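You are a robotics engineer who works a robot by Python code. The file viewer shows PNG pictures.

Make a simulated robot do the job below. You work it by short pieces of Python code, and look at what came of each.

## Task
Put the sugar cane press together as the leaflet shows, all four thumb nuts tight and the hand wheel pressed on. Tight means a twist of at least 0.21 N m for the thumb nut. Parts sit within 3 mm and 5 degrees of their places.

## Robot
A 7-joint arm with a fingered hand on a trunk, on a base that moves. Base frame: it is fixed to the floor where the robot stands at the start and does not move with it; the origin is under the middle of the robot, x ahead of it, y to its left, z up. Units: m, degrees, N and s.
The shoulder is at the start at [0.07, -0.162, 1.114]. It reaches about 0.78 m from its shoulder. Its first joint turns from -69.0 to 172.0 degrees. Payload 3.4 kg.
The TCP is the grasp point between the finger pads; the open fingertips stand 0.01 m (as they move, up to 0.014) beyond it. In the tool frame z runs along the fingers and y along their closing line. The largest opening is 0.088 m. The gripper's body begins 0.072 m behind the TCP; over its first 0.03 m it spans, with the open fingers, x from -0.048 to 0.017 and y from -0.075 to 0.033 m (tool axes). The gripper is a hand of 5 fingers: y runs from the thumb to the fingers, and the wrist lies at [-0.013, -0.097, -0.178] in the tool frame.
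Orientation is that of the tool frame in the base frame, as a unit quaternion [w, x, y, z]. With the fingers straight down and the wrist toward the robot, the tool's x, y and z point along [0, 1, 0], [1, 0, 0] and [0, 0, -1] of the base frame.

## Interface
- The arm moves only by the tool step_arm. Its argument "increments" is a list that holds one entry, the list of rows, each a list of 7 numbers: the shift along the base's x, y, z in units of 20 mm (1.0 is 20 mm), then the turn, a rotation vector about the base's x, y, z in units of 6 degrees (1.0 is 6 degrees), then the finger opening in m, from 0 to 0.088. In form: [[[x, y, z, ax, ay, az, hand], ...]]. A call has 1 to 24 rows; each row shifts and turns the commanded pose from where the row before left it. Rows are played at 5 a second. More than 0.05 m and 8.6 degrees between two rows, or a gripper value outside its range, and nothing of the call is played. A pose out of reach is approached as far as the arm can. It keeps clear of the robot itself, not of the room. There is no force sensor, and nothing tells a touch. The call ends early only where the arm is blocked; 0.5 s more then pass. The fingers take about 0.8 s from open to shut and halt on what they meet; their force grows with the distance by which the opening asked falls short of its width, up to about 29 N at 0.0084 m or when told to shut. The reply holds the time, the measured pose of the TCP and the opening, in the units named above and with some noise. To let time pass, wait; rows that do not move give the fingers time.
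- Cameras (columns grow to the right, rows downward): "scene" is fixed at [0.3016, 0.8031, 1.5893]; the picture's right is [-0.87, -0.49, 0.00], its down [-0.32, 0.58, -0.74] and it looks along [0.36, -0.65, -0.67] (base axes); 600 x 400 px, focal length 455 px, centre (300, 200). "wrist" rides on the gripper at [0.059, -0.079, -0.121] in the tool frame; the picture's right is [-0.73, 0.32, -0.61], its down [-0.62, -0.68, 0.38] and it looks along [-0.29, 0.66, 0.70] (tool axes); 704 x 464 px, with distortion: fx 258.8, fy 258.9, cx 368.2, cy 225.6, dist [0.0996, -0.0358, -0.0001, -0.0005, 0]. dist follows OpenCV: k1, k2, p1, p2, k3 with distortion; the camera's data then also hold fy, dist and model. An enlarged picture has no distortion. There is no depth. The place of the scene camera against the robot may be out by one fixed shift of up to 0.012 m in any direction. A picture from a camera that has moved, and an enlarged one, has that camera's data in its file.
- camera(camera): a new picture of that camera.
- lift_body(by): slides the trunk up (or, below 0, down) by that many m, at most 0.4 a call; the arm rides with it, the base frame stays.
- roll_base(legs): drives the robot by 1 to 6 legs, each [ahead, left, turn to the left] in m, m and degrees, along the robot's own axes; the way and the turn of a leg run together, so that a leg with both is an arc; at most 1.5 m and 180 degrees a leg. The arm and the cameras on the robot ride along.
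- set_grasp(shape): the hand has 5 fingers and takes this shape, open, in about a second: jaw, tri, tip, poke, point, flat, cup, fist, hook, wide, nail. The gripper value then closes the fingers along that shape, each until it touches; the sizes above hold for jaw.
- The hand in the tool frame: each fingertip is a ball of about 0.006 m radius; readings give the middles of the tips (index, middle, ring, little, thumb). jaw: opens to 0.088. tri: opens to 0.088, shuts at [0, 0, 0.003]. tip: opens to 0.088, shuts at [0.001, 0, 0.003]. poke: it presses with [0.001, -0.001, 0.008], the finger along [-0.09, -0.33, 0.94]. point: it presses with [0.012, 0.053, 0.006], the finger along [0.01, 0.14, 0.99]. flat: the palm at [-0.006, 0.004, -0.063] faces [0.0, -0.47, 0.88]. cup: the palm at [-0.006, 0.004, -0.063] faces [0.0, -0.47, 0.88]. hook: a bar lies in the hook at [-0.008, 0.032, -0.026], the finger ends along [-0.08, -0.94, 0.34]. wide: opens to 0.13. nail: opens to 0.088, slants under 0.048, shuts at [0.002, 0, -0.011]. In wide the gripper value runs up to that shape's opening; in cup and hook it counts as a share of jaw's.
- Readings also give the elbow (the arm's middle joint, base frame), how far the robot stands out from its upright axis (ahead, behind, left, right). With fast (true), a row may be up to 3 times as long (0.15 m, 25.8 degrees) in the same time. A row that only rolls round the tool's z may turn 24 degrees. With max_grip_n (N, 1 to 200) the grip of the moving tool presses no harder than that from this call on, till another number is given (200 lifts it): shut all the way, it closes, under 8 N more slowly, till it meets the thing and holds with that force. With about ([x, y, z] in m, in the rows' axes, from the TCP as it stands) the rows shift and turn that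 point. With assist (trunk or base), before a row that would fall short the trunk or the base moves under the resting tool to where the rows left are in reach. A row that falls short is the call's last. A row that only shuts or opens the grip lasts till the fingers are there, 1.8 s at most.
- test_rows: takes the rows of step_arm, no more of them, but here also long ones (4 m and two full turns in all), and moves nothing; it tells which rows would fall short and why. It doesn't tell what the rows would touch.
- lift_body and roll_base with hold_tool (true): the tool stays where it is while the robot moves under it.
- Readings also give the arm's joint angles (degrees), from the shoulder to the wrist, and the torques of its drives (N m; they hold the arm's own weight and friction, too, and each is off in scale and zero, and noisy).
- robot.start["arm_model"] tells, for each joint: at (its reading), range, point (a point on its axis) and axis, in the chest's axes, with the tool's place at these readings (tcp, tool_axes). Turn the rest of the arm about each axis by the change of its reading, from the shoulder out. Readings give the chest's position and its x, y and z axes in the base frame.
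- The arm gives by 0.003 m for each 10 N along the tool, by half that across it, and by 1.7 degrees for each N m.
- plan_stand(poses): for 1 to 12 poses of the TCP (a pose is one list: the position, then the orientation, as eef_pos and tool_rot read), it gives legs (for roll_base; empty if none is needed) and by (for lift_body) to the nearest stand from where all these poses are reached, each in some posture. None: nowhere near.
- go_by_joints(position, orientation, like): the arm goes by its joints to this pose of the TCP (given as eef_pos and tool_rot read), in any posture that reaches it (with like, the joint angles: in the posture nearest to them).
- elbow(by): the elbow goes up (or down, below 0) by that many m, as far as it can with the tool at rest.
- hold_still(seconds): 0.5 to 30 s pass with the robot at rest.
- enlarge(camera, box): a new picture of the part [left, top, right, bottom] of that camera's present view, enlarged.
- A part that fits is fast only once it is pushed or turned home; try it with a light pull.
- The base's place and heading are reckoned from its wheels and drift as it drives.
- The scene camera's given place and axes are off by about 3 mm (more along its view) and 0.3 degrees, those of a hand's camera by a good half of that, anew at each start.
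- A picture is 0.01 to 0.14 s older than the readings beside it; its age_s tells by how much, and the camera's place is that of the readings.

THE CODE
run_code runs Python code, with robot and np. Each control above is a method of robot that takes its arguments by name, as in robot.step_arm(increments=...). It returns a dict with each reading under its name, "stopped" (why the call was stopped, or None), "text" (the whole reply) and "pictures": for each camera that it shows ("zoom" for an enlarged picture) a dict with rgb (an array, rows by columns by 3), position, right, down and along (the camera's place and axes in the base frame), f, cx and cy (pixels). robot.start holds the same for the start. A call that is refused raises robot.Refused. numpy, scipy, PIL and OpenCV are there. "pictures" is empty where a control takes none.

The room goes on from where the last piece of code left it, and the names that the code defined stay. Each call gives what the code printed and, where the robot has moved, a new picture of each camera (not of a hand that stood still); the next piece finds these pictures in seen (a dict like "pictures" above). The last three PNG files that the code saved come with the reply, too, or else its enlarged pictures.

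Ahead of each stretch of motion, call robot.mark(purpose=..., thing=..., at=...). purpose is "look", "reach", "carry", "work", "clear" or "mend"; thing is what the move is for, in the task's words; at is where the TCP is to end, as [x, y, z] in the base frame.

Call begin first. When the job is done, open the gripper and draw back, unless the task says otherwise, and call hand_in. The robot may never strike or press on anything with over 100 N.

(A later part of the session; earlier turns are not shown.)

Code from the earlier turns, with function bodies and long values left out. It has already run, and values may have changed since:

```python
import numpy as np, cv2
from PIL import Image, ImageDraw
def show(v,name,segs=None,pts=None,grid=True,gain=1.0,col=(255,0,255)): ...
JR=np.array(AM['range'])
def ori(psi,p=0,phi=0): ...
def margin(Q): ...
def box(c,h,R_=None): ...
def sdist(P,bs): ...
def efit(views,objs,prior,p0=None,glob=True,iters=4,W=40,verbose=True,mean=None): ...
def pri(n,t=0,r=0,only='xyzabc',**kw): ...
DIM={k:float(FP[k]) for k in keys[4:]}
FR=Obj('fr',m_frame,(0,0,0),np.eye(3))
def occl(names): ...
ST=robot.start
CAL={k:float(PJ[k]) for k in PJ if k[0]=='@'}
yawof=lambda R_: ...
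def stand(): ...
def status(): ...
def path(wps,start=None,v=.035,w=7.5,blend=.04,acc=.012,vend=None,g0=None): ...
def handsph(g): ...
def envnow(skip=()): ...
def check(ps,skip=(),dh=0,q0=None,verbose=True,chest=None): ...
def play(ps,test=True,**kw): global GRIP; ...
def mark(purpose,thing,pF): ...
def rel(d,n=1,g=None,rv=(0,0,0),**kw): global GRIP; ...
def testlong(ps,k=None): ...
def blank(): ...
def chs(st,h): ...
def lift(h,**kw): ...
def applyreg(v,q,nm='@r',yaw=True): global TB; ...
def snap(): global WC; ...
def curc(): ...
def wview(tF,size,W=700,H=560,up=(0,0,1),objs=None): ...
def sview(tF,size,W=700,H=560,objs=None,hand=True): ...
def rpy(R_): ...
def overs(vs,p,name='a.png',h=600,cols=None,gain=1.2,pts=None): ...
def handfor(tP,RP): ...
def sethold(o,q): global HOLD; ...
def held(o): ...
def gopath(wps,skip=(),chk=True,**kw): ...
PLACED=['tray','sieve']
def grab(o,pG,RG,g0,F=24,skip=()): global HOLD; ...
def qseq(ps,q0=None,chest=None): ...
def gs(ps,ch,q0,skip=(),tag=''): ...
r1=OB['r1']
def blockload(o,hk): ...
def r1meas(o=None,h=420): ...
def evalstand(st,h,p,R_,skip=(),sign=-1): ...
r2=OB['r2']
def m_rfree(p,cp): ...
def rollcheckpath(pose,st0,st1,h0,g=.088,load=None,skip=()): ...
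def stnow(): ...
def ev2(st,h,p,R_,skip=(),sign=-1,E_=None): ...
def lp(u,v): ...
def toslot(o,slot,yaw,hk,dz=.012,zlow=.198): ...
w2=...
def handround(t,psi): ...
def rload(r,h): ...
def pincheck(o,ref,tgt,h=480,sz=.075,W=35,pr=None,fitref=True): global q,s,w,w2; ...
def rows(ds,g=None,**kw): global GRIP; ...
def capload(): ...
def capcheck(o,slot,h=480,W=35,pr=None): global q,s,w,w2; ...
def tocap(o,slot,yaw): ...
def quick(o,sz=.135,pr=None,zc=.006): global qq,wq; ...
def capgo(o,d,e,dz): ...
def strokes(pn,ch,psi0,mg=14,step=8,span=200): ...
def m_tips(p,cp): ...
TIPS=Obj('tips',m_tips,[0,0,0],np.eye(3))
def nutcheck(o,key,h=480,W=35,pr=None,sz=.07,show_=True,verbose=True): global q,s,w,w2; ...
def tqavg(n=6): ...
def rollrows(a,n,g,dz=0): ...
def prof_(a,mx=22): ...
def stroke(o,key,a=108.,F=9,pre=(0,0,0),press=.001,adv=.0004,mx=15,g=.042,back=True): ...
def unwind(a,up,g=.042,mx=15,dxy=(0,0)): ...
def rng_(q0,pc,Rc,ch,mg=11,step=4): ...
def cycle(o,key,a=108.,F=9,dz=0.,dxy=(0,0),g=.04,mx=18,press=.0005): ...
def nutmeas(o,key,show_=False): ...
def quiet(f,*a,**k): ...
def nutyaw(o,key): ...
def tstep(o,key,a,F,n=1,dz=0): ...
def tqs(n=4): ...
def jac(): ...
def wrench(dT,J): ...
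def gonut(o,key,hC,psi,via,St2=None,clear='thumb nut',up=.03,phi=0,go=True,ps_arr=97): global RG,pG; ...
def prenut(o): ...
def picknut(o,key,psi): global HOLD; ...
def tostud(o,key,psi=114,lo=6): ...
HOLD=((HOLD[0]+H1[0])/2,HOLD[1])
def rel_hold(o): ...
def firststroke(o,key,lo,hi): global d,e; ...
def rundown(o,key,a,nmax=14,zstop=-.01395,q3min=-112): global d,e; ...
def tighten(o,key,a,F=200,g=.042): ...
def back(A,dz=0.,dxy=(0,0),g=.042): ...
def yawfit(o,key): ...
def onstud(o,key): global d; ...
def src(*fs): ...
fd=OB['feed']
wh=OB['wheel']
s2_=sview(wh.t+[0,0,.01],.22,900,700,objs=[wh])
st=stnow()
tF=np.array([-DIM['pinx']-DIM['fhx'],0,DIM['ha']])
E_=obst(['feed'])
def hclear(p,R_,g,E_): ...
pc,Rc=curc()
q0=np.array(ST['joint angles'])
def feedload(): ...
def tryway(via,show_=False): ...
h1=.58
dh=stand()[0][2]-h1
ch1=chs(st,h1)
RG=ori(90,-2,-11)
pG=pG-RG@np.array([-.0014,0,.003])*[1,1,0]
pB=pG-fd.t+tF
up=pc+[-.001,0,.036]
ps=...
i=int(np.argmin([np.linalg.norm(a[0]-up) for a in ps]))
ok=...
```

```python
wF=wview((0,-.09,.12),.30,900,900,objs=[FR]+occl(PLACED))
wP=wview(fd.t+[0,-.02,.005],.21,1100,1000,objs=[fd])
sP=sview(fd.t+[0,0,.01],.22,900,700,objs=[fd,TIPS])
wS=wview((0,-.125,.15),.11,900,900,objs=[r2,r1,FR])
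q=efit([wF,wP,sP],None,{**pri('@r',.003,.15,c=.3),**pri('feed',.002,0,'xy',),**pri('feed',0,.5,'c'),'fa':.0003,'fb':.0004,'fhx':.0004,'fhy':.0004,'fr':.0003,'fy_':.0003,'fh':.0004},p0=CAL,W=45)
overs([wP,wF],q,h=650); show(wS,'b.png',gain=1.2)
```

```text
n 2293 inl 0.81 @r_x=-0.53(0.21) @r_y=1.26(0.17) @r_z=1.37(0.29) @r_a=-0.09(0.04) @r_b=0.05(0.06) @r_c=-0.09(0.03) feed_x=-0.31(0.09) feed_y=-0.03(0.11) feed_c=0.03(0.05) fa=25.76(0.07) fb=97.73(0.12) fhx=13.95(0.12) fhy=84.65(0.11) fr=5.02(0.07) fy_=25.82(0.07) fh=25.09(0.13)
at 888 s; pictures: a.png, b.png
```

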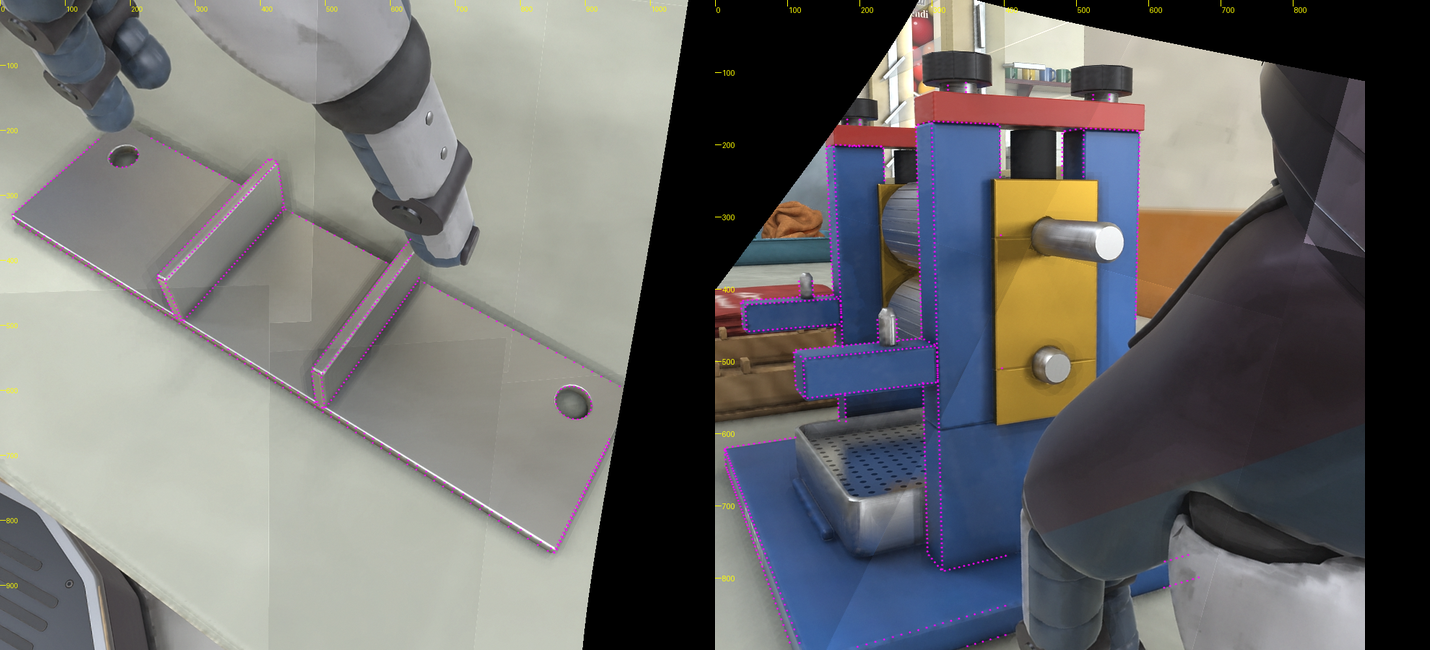

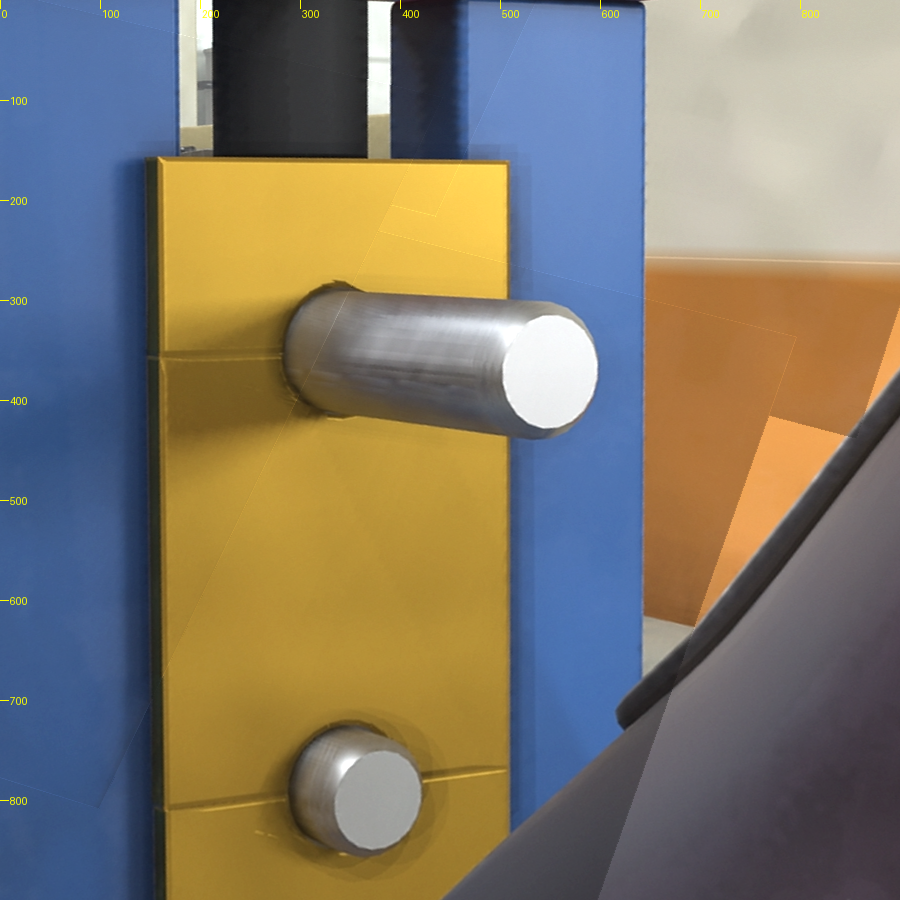

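```python
SHAFT1=(wS,wF,dict(q))
applyreg(wF,q); fd.t,fd.R=fd.pose(q)
for k in('fa','fb','fhx','fhy','fr','fy_','fh'): DIM[k]=float(q[k]); CAL[k]=float(q[k])
tF=np.array([-DIM['pinx']-DIM['fhx'],0,DIM['ha']])
RG=ori(90+yawof(fd.R),-2,-11); pG=fd.t+[-.004,0,.019]; pG=pG-RG@np.array([-.0014,0,.003])*[1,1,0]
grab(fd,pG,RG,.072,F=20)
w=wview(fd.t+[0,-.02,.005],.19,1000,900,objs=[fd,TIPS]); s=sview(fd.t+[0,0,.01],.22,900,700,objs=[fd,TIPS])
q=efit([w,s],None,{**pri('@r',.001,.1),**pri('feed',.002,2,z=.0005,a=.3,b=.5)},p0=CAL,W=45); overs([w,s],q,h=600)
```

```text
reg: tcp moved [-0.5  1.   1.2] tilt -0.09 0.05 yaw -0.09
rows 5 margin 12 bad [] {'fing': (0.0086, 'table', 5), 'palm': (0.1509, 'r21', 3)} q [  20.   61.  -76.   58.  151.  -40. -145.]
  miss cam [-0.8  1.6 -1.4] eef [-2.2  1.9 -1.2] deg [ 0.18 -0.51  0.04]
open 0.0509 [[0.007, 0.0311, 0.0029], [-0.0075, 0.0303, 0.0025], [-0.0211, -0.0058, -0.0479], [-0.0304, -0.0065, -0.0527], [0.0001, -0.033, 0.003]]
n 901 inl 0.72 @r_x=-0.66(0.32) @r_y=-0.73(0.48) @r_z=0.54(0.43) @r_a=-0.03(0.08) @r_b=0.00(0.09) @r_c=0.01(0.08) feed_x=0.03(0.21) feed_y=-0.21(0.48) feed_z=0.12(0.37) feed_a=-0.06(0.08) feed_b=0.04(0.19) feed_c=0.04(0.09)
at 891 s; pictures: scene, wrist, a.png
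```

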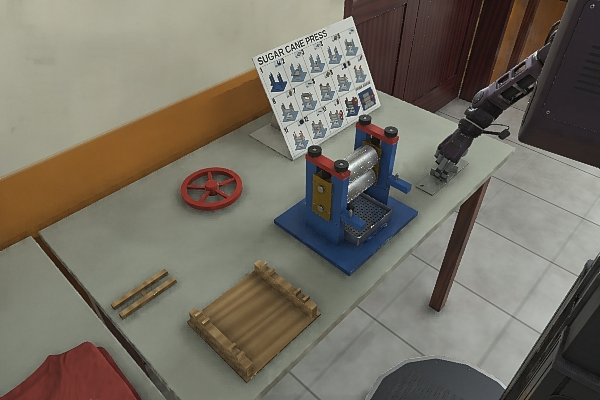

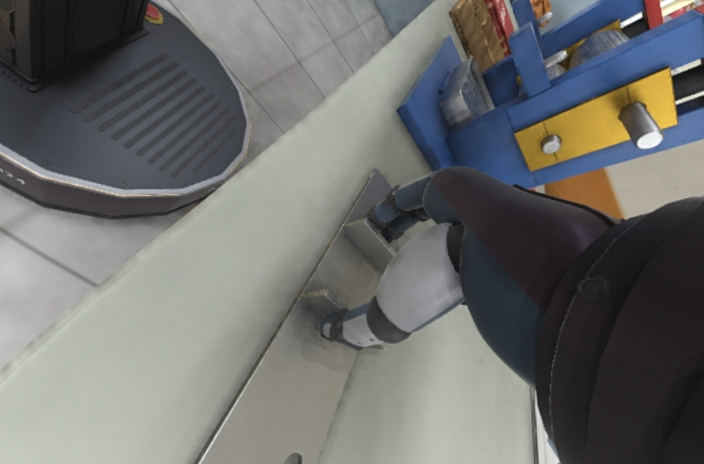

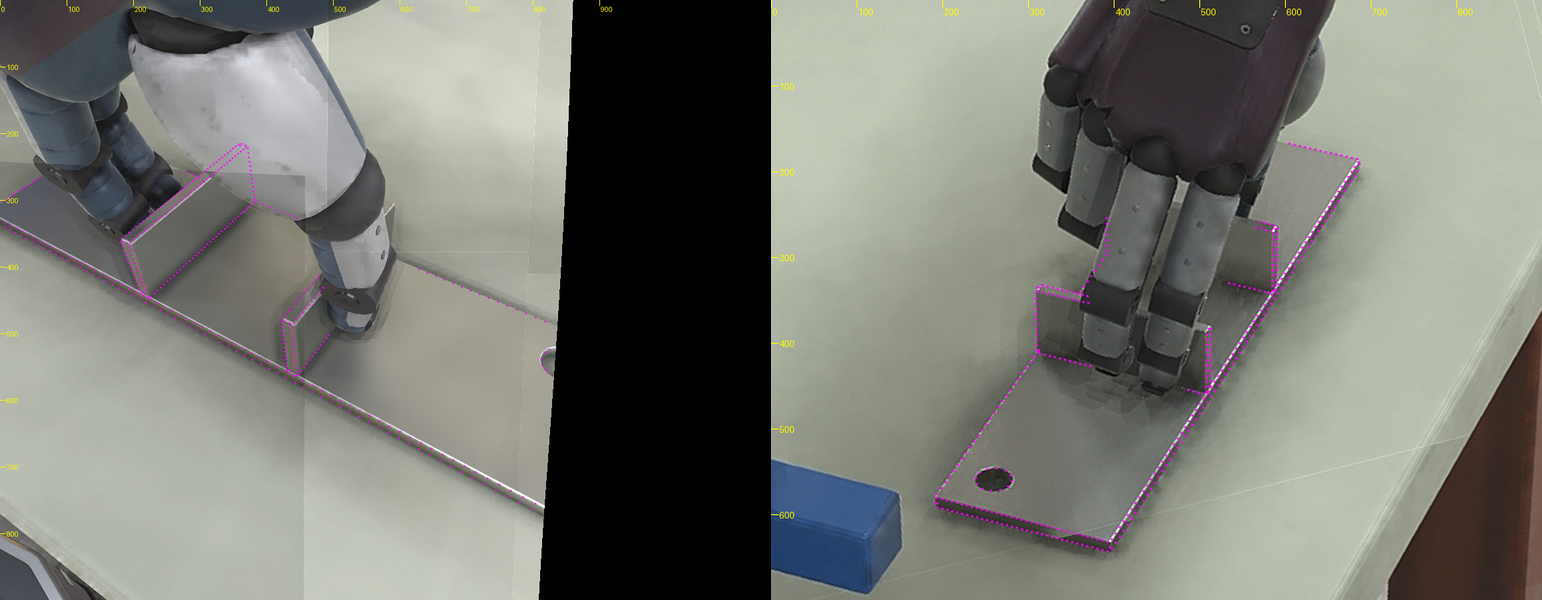

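```python
applyreg(w,q,yaw=False); sethold(fd,q); held(fd)
def hp_(t): return handfor(t,np.eye(3))
pc,Rc=curc()
wps=[(pc+[-.001,0,.05],Rc,0.,.028),(*hp_((-.104,-.255,.16)),0.),(*hp_((-.104,-.05,.162)),0.),(*hp_((tF[0],0,DIM['hp']+.011)),0.,.025)]
ps=path(wps,start=(pc,Rc),v=.038,w=6,acc=.009,g0=0.)
ps_=[(a[0],a[1],.055) for a in ps]; check(ps_,['feed']); gs(ps,stand(),np.array(ST['joint angles'])); testlong(ps)
Eall=list(envnow(['feed']).values())
pts=np.array([[x,y,z] for x in(-.0258,.0258) for y in np.linspace(-.098,.098,15) for z in (0,.003)])
print([round(float(sdist((pts@HOLD[1].T+HOLD[0])@a[1].T+a[0],Eall).min()),3) for a in ps])
def feedcheck(o,h=520,W=35,pr=None):
    global w,w2,s,s2_,q
    oc=occl([k for k in PLACED if k!=o.n]); c=np.array([-.078,0,(o.t[2]+DIM['ha'])/2+.005])
    w=wview(c+[0,-.025,0],.17,1150,1000,objs=[FR,TIPS,o]+oc); w2=wview((-.03,0,.14),.30,900,900,objs=[FR]+occl([o.n])+oc)
    s=sview(c+[0,.075,0],.12,700,620,objs=[FR,TIPS,o]+oc); s2_=sview(c+[0,-.07,0],.12,700,620,objs=[FR,TIPS,o]+oc)
    for v in(s,s2_): v['cg']=v['cg']+[('@q',np.eye(3))]
    q=efit([w2,w,s,s2_],None,{**pri('@r',.002,.15,c=.25),**pri('@q',.0005,0),**(pr or pri(o.n,.002,2))},p0=CAL,W=W); t,R_=o.pose(q)
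    e=[(t+R_@np.array([DIM['fhx'],k*DIM['fhy'],0])-[-DIM['pinx'],k*DIM['py'],DIM['hp']])*1000 for k in(-1,1)]
    print('right hole',e[0].round(2),'left hole',e[1].round(2),'rpy',rpy(R_)); overs([w,s,s2_],q,h=h); return (e[0]+e[1])/2000,e
blank()
```

```text
reg: tcp moved [-0.7 -0.8  0.5] tilt -0.03 0.0 yaw 0.01
rows 18 margin 18 bad [] {'fing': (0.0082, 'table', 0), 'palm': (0.0417, 'nut10', 14), 'wrist': (0.0396, 'nut10', 18)} q [ 25.  46. -64. 119.  44. -51. -24.]
           margin  18@13/18 j4 step 14 q4min  58  [ 23.  45. -61. 119.  44. -52. -25.]
every row is in reach

[-0.0, 0.01, 0.029, 0.054, 0.081, 0.083, 0.073, 0.069, 0.052, 0.035, 0.027, 0.027, 0.027, 0.027, 0.025, 0.02, 0.015, 0.01, 0.007]
at 891 s; pictures: scene, wrist, z.png
```

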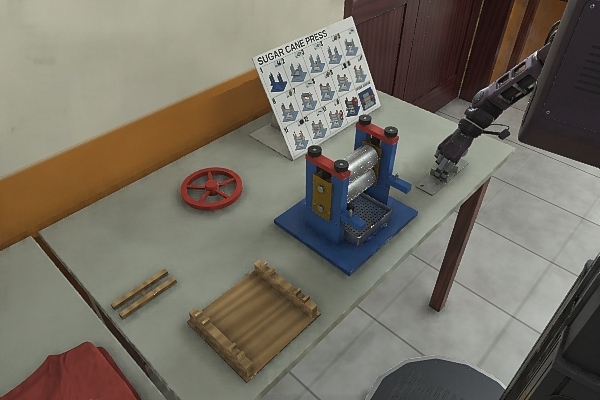

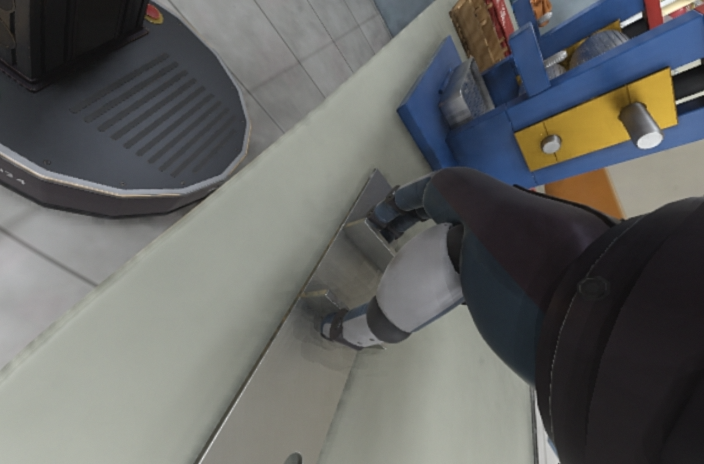

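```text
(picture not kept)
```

```python
wps=[(pc+[-.001,0,.05],Rc,0.,.028),(*hp_((-.104,-.255,.16)),0.),(*hp_((-.104,-.05,.163)),0.),(*hp_((tF[0]-.007,0,DIM['hp']+.017)),0.,.025)]
ps=path(wps,start=(pc,Rc),v=.038,w=6,acc=.009,g0=0.)
mark('carry','feed plate',hp_(tF)[0]); ok=play(ps); snap(); status(); print(ST['fingertips'])
held(fd); d,e=feedcheck(fd,W=45)
```

```text
t 895.5 tcp [-0.099   0.001   0.1681] ang [ 90.32  -1.75 -11.17] open 0.0453 q [26.9, 47.6, -67.5, 121.6, 42.7, -50.2, -19.9] elbow [-0.207 -0.334  0.382] chest [-0.441  0.008  0.581] 7.8 stopped None
[[0.007, 0.0298, 0.0024], [-0.0079, 0.0298, 0.0019], [-0.0215, -0.0038, -0.0545], [-0.0315, -0.0046, -0.0582], [-0.0011, -0.0337, 0.0021]]
n 2141 inl 0.71 @r_x=0.67(0.22) @r_y=-1.31(0.26) @r_z=-0.44(0.26) @r_a=0.03(0.07) @r_b=-0.06(0.06) @r_c=0.04(0.05) @q_x=0.28(0.17) @q_y=-0.20(0.26) @q_z=-0.12(0.28) feed_x=1.08(0.09) feed_y=-1.10(0.12) feed_z=-0.75(0.15) feed_a=-0.51(0.06) feed_b=1.11(0.14) feed_c=0.21(0.06)
right hole [-6.38 -0.38 16.87] left hole [-8.31 -0.59 15.46] rpy [-0.48  1.58  0.64]
at 895 s; pictures: scene, wrist, a.png
```

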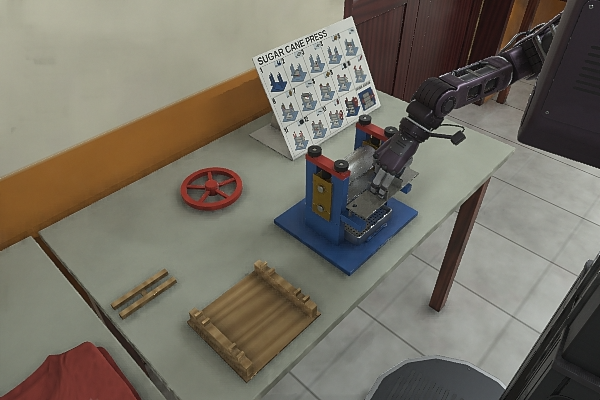

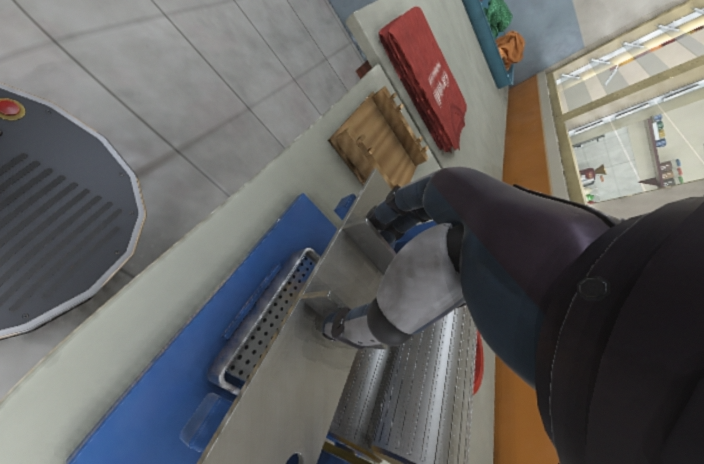

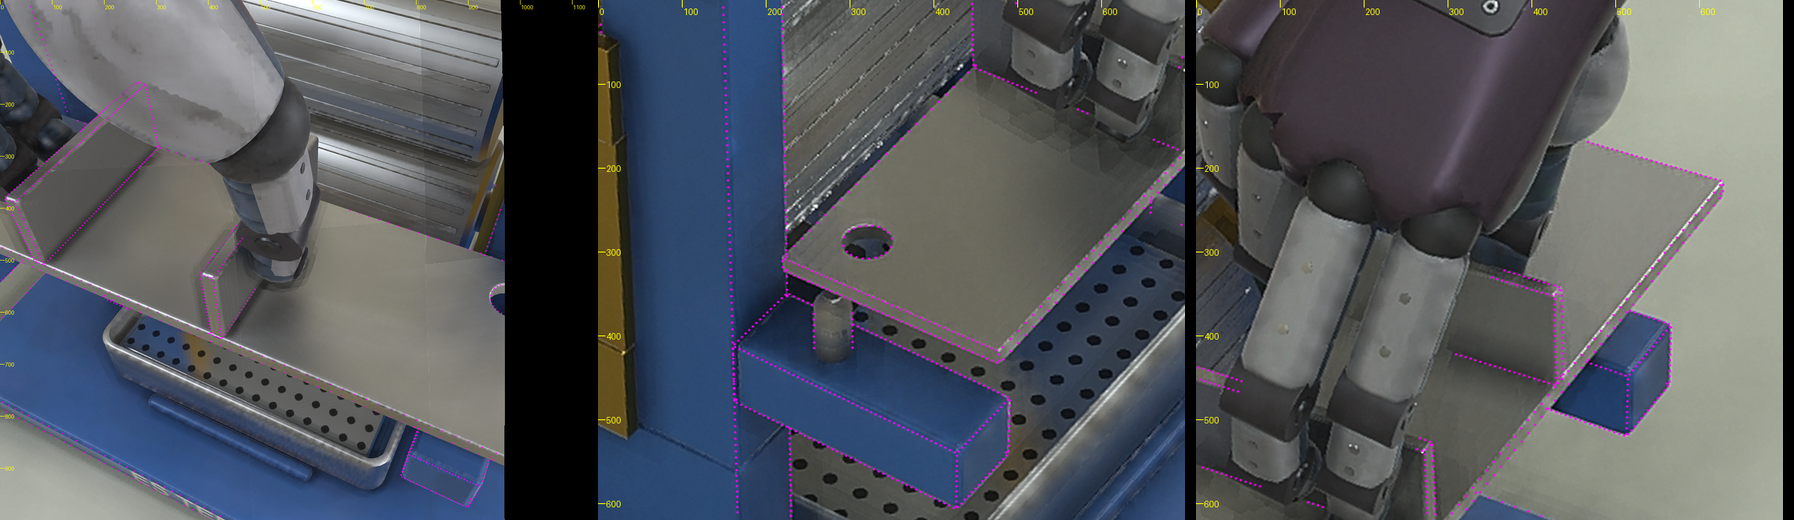

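```python
applyreg(w,q); sethold(fd,q); held(fd)
p_,R_=hp_((tF[0],0,DIM['hp']+.005))
gopath([(p_,R_,0.)],chk=False,v=.008,acc=.004,w=1.)
T0=np.array(ST['joint torques'])
held(fd); d,e=feedcheck(fd,W=30,pr=pri('feed',.0015,1.5))
```

```text
reg: tcp moved [ 0.7 -1.2 -0.3] tilt 0.03 -0.06 yaw 0.04
  miss cam [ 1.7 -0.   0.3] eef [ 0.4 -1.2 -0.8] deg [-0.05 -0.29  0.05]
n 2163 inl 0.71 @r_x=-0.59(0.21) @r_y=-1.66(0.22) @r_z=-0.63(0.24) @r_a=0.09(0.06) @r_b=-0.04(0.06) @r_c=-0.00(0.05) @q_x=0.28(0.17) @q_y=-0.17(0.26) @q_z=-0.12(0.28) feed_x=-0.58(0.08) feed_y=-1.60(0.10) feed_z=-0.55(0.13) feed_a=-0.05(0.07) feed_b=0.32(0.14) feed_c=-0.07(0.06)
right hole [ 1.2  -1.54  4.95] left hole [ 1.27 -1.73  4.66] rpy [-0.1   0.03 -0.02]
at 896 s; pictures: scene, wrist, a.png
```

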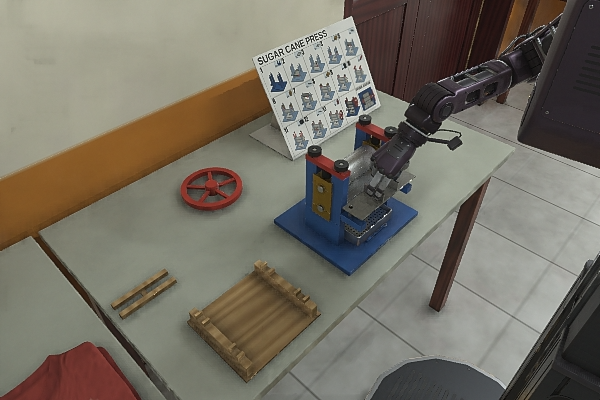

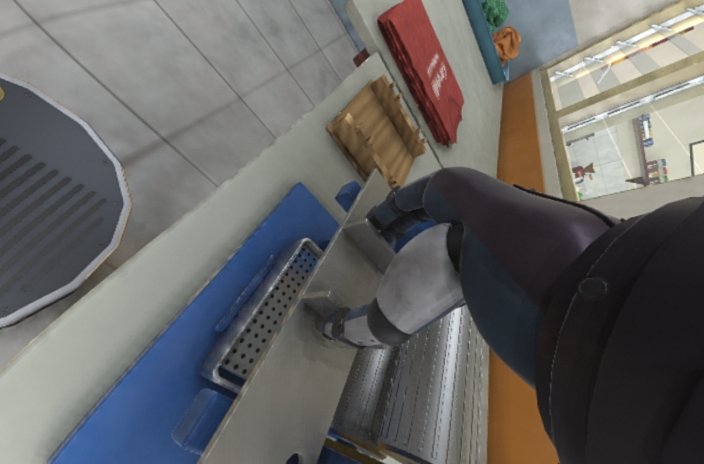

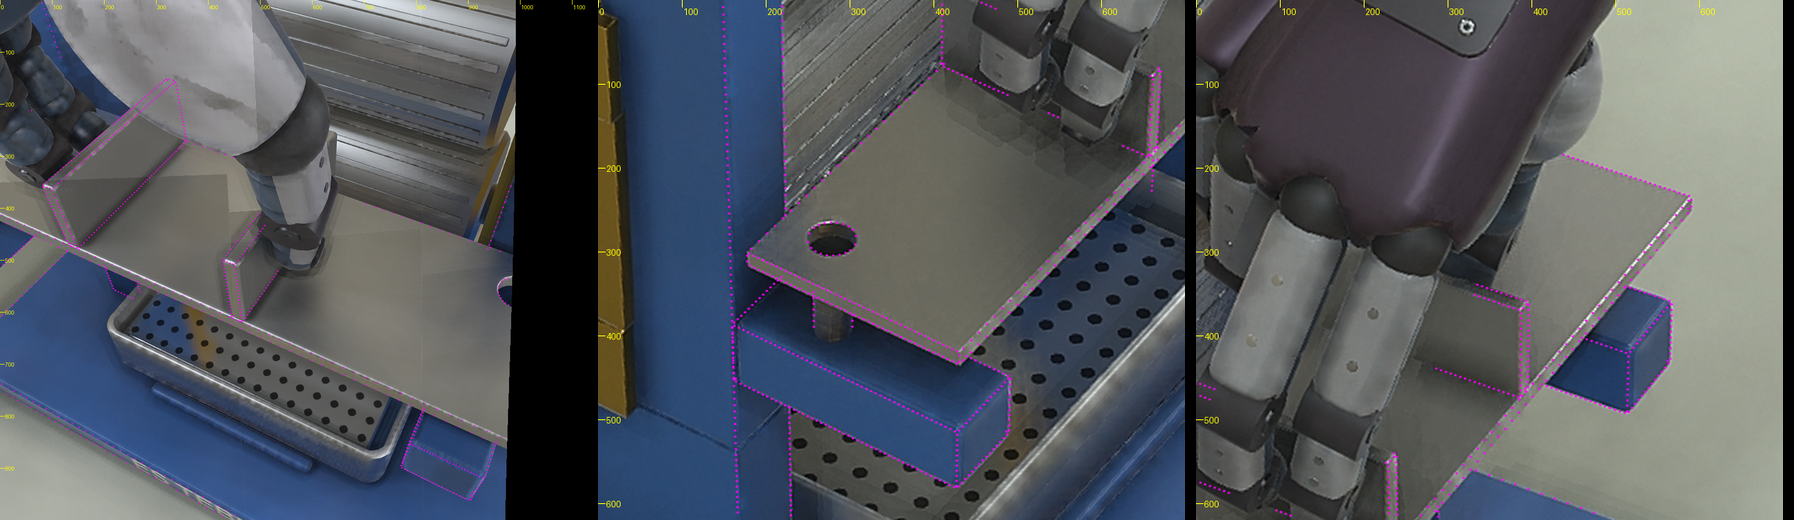

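```python
applyreg(w,q); sethold(fd,q); held(fd)
rows([(-.0011,.0015,-.002,0,0,0,0.),(0,0,-.003,0,0,0,0.),(0,0,-.0035,0,0,0,0.),(0,0,-.0035,0,0,0,0.)])
print(wrench(np.array(ST['joint torques'])-T0,jac())[0].round(2))
held(fd); d,e=feedcheck(fd,W=30,pr=pri('feed',.002,1.5))
```

```text
reg: tcp moved [-0.5 -1.5 -0.5] tilt 0.09 -0.04 yaw -0.0
[ 0.58  1.34 -2.39 -0.05  0.03  0.11]
n 1987 inl 0.74 @r_x=1.43(0.21) @r_y=0.48(0.23) @r_z=1.90(0.25) @r_a=0.03(0.07) @r_b=0.16(0.06) @r_c=0.01(0.05) @q_x=0.35(0.17) @q_y=-0.06(0.26) @q_z=-0.09(0.29) feed_x=1.00(0.08) feed_y=0.50(0.10) feed_z=1.85(0.14) feed_a=0.09(0.07) feed_b=0.20(0.15) feed_c=0.08(0.06)
right hole [ 0.41 -0.08 -6.24] left hole [ 0.35 -0.26 -6.15] rpy [0.03 0.15 0.02]
at 898 s; pictures: scene, wrist, a.png
```

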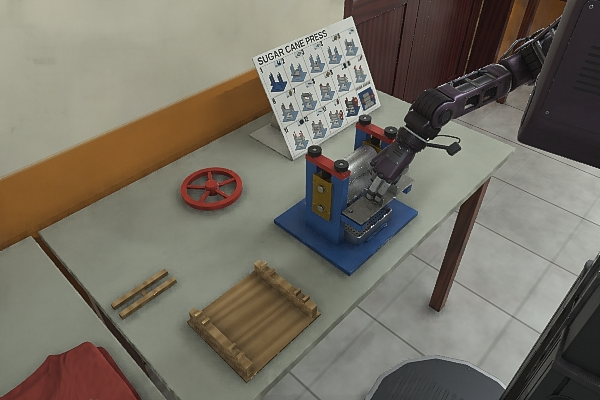

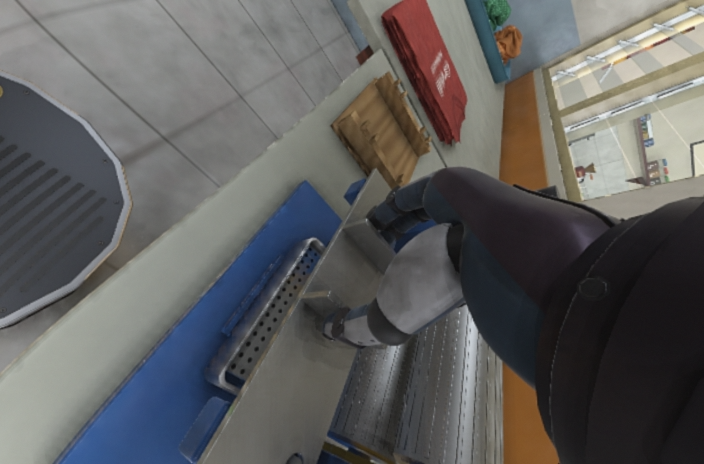

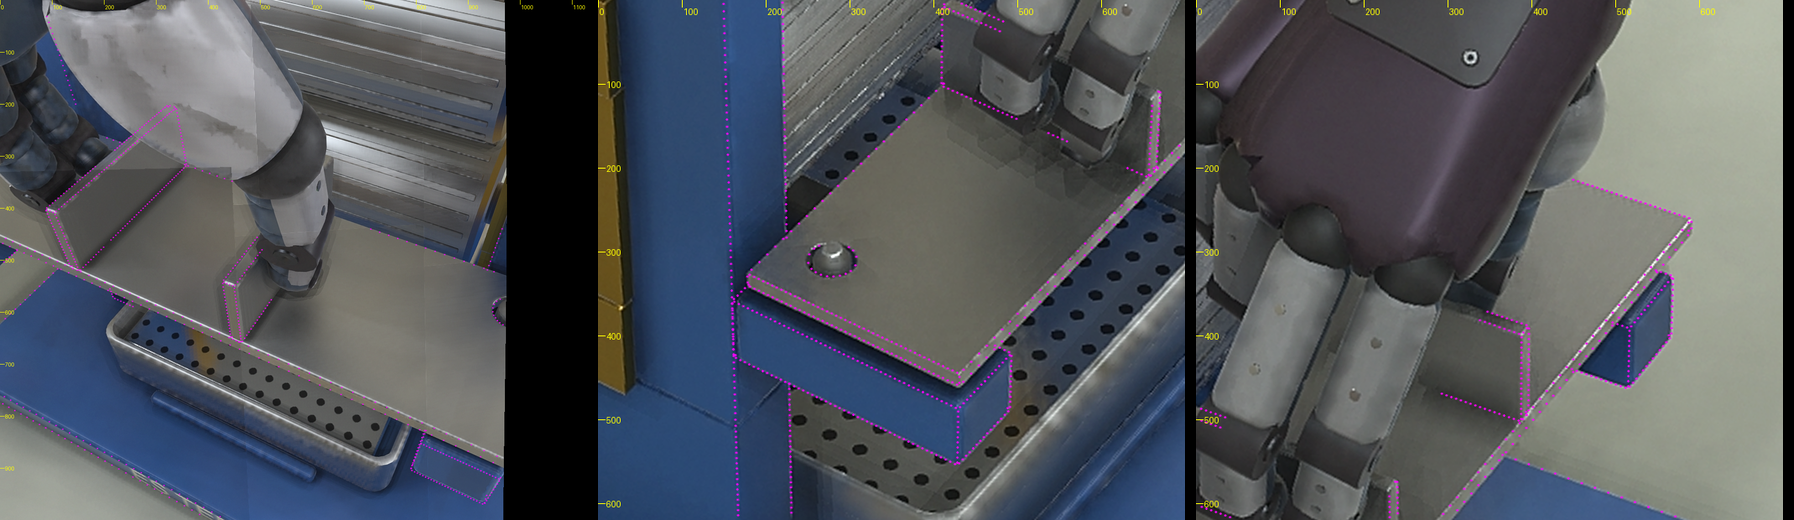

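```python
applyreg(w,q); sethold(fd,q); held(fd); T1=np.array(ST['joint torques'])
dz=fd.t[2]-DIM['ha']+.0006; print(dz)
rows([(-.0003,0,-dz*.4,0,0,0,0.),(0,0,-dz*.35,0,0,0,0.),(0,0,-dz*.25,0,0,0,0.)])
print(wrench(np.array(ST['joint torques'])-T1,jac())[0].round(2))
held(fd); d,e=feedcheck(fd,W=30,pr=pri('feed',.002,1.5)); print(fd.pose(q)[0]-tF)
```

```text
reg: tcp moved [1.1 0.5 1.7] tilt 0.03 0.16 yaw 0.01
0.010713803713428654
[-0.74  0.24 -7.27 -0.   -0.01 -0.02]
n 1763 inl 0.74 @r_x=-1.70(0.24) @r_y=1.76(0.25) @r_z=-0.70(0.26) @r_a=0.10(0.08) @r_b=0.02(0.07) @r_c=0.02(0.06) @q_x=0.34(0.18) @q_y=-0.09(0.27) @q_z=0.22(0.30) feed_x=-1.70(0.09) feed_y=1.71(0.10) feed_z=-1.14(0.15) feed_a=-0.18(0.07) feed_b=0.22(0.15) feed_c=0.24(0.06)
right hole [  0.45   0.78 -14.55] left hole [  0.09   0.59 -14.7 ] rpy [-0.05  0.19  0.12]
[0.0003 0.0007 0.0017]
at 898 s; pictures: scene, wrist, a.png
```

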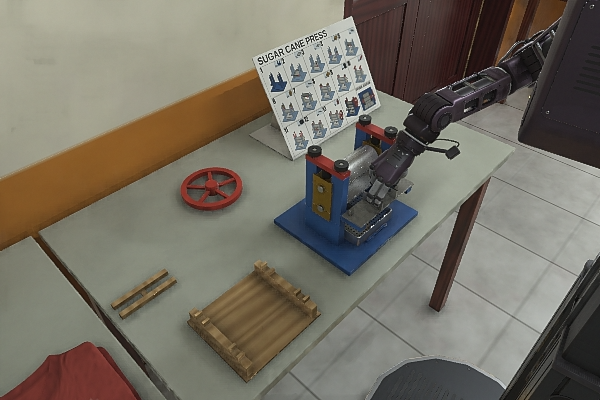

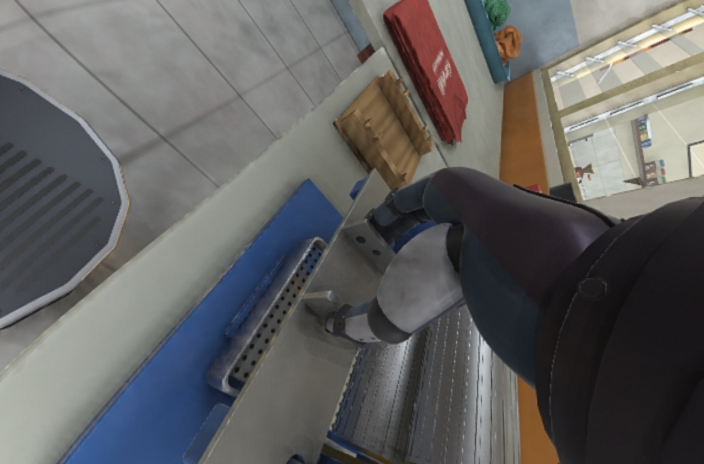

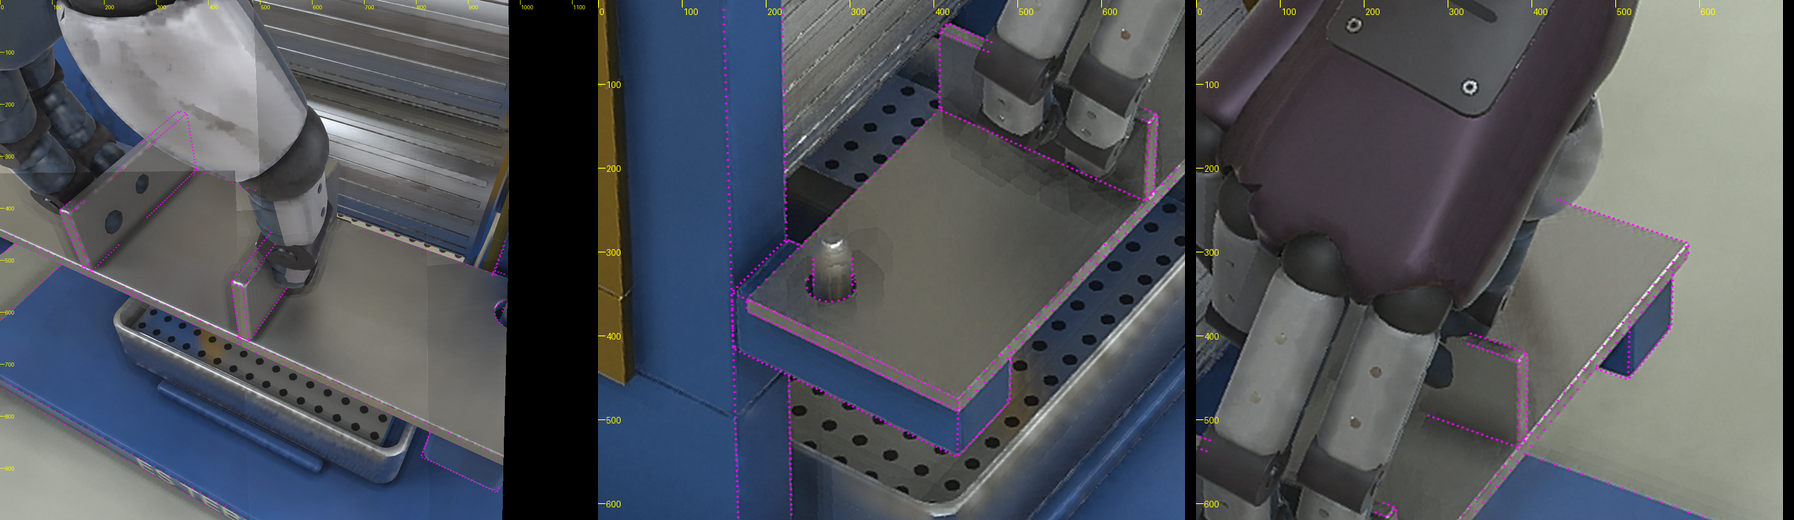

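```python
applyreg(w,q); fd.t,fd.R=fd.pose(q)
mark('clear','feed plate',curc()[0]+[-.03,0,.06])
rel([0,0,0],1,g=.07); snap()
d,e=feedcheck(fd,W=30,pr=pri('feed',.002,1.)); print(fd.pose(q)[0]-tF)
```

```text
reg: tcp moved [-1.8  2.  -0.6] tilt 0.1 0.02 yaw 0.02
n 1808 inl 0.73 @r_x=0.02(0.23) @r_y=-1.90(0.25) @r_z=0.33(0.28) @r_a=0.05(0.08) @r_b=0.01(0.07) @r_c=-0.14(0.06) @q_x=0.39(0.18) @q_y=-0.06(0.27) @q_z=0.25(0.30) feed_x=0.00(0.09) feed_y=0.01(0.11) feed_z=0.10(0.16) feed_a=0.06(0.07) feed_b=-0.06(0.16) feed_c=0.00(0.06)
right hole [  0.46   0.78 -14.54] left hole [  0.09   0.59 -14.49] rpy [0.02 0.13 0.13]
[0.0003 0.0007 0.0018]
at 900 s; pictures: scene, wrist, a.png
```

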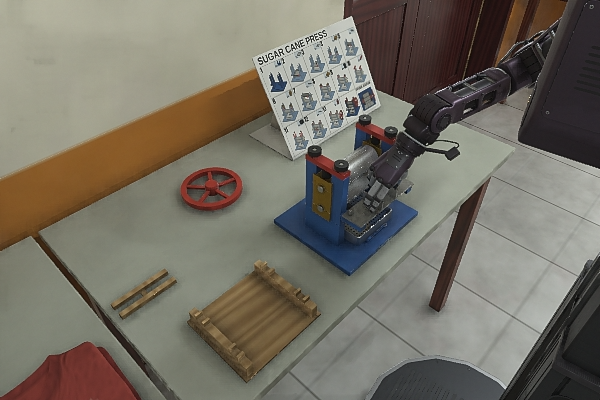

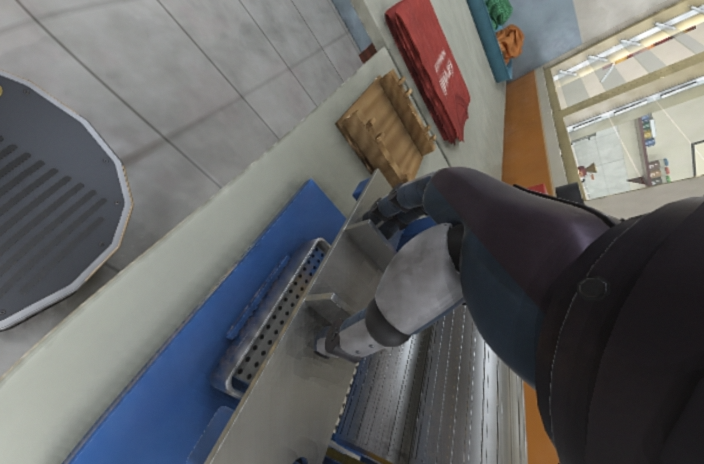

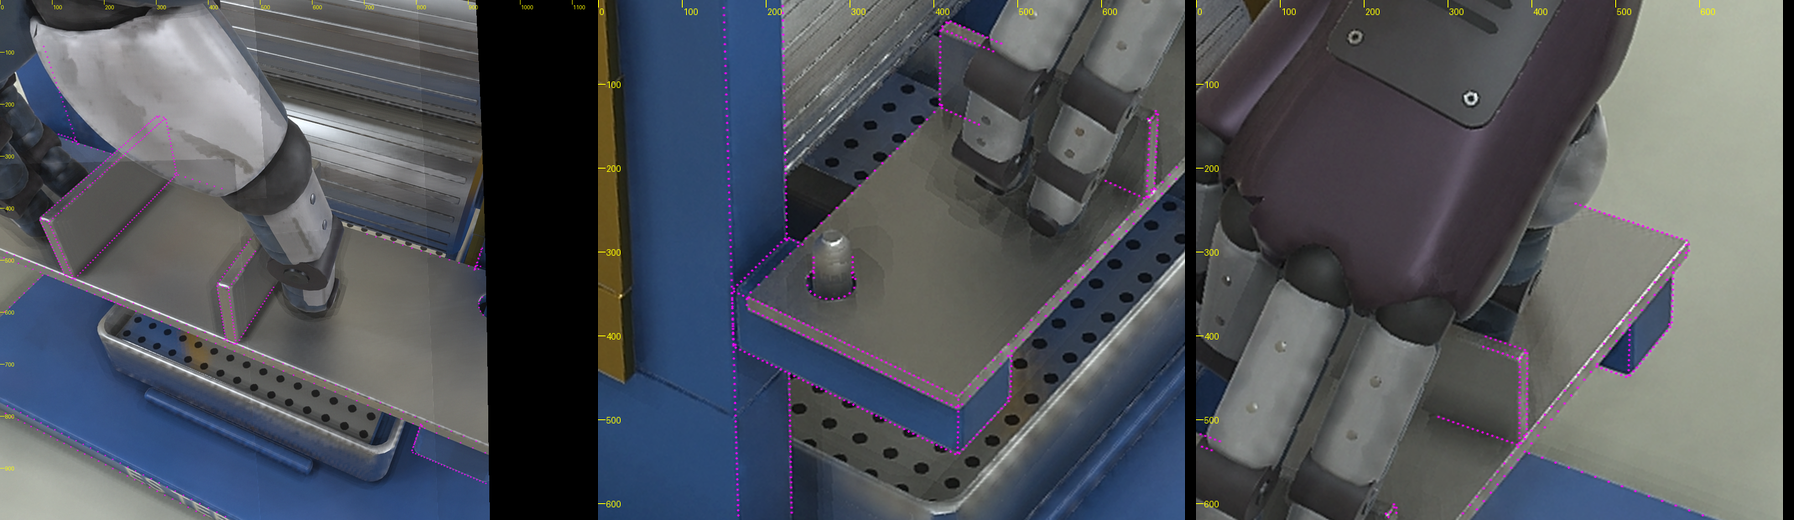

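```python
applyreg(w,q); fd.t,fd.R=fd.pose(q); PLACED.append('feed')
sW=sview(wh.t+[0,0,.014],.10,1200,900,objs=[wh],hand=False); show(sW,'b.png',gain=1.4)
print(sW['position'],sW['along'])
print(Image.open('leaf.png').size,[Image.open('l%d.png'%i).size for i in (1,2,3,4)])
```

```text
reg: tcp moved [ 0.2 -2.   0.4] tilt 0.05 0.01 yaw -0.14
[-0.4796  0.6639  0.7874] [ 0.6568 -0.4087 -0.6337]
(900, 930) [(1500, 1080), (1400, 1080), (1440, 560), (1500, 840)]
at 900 s; pictures: b.png
```

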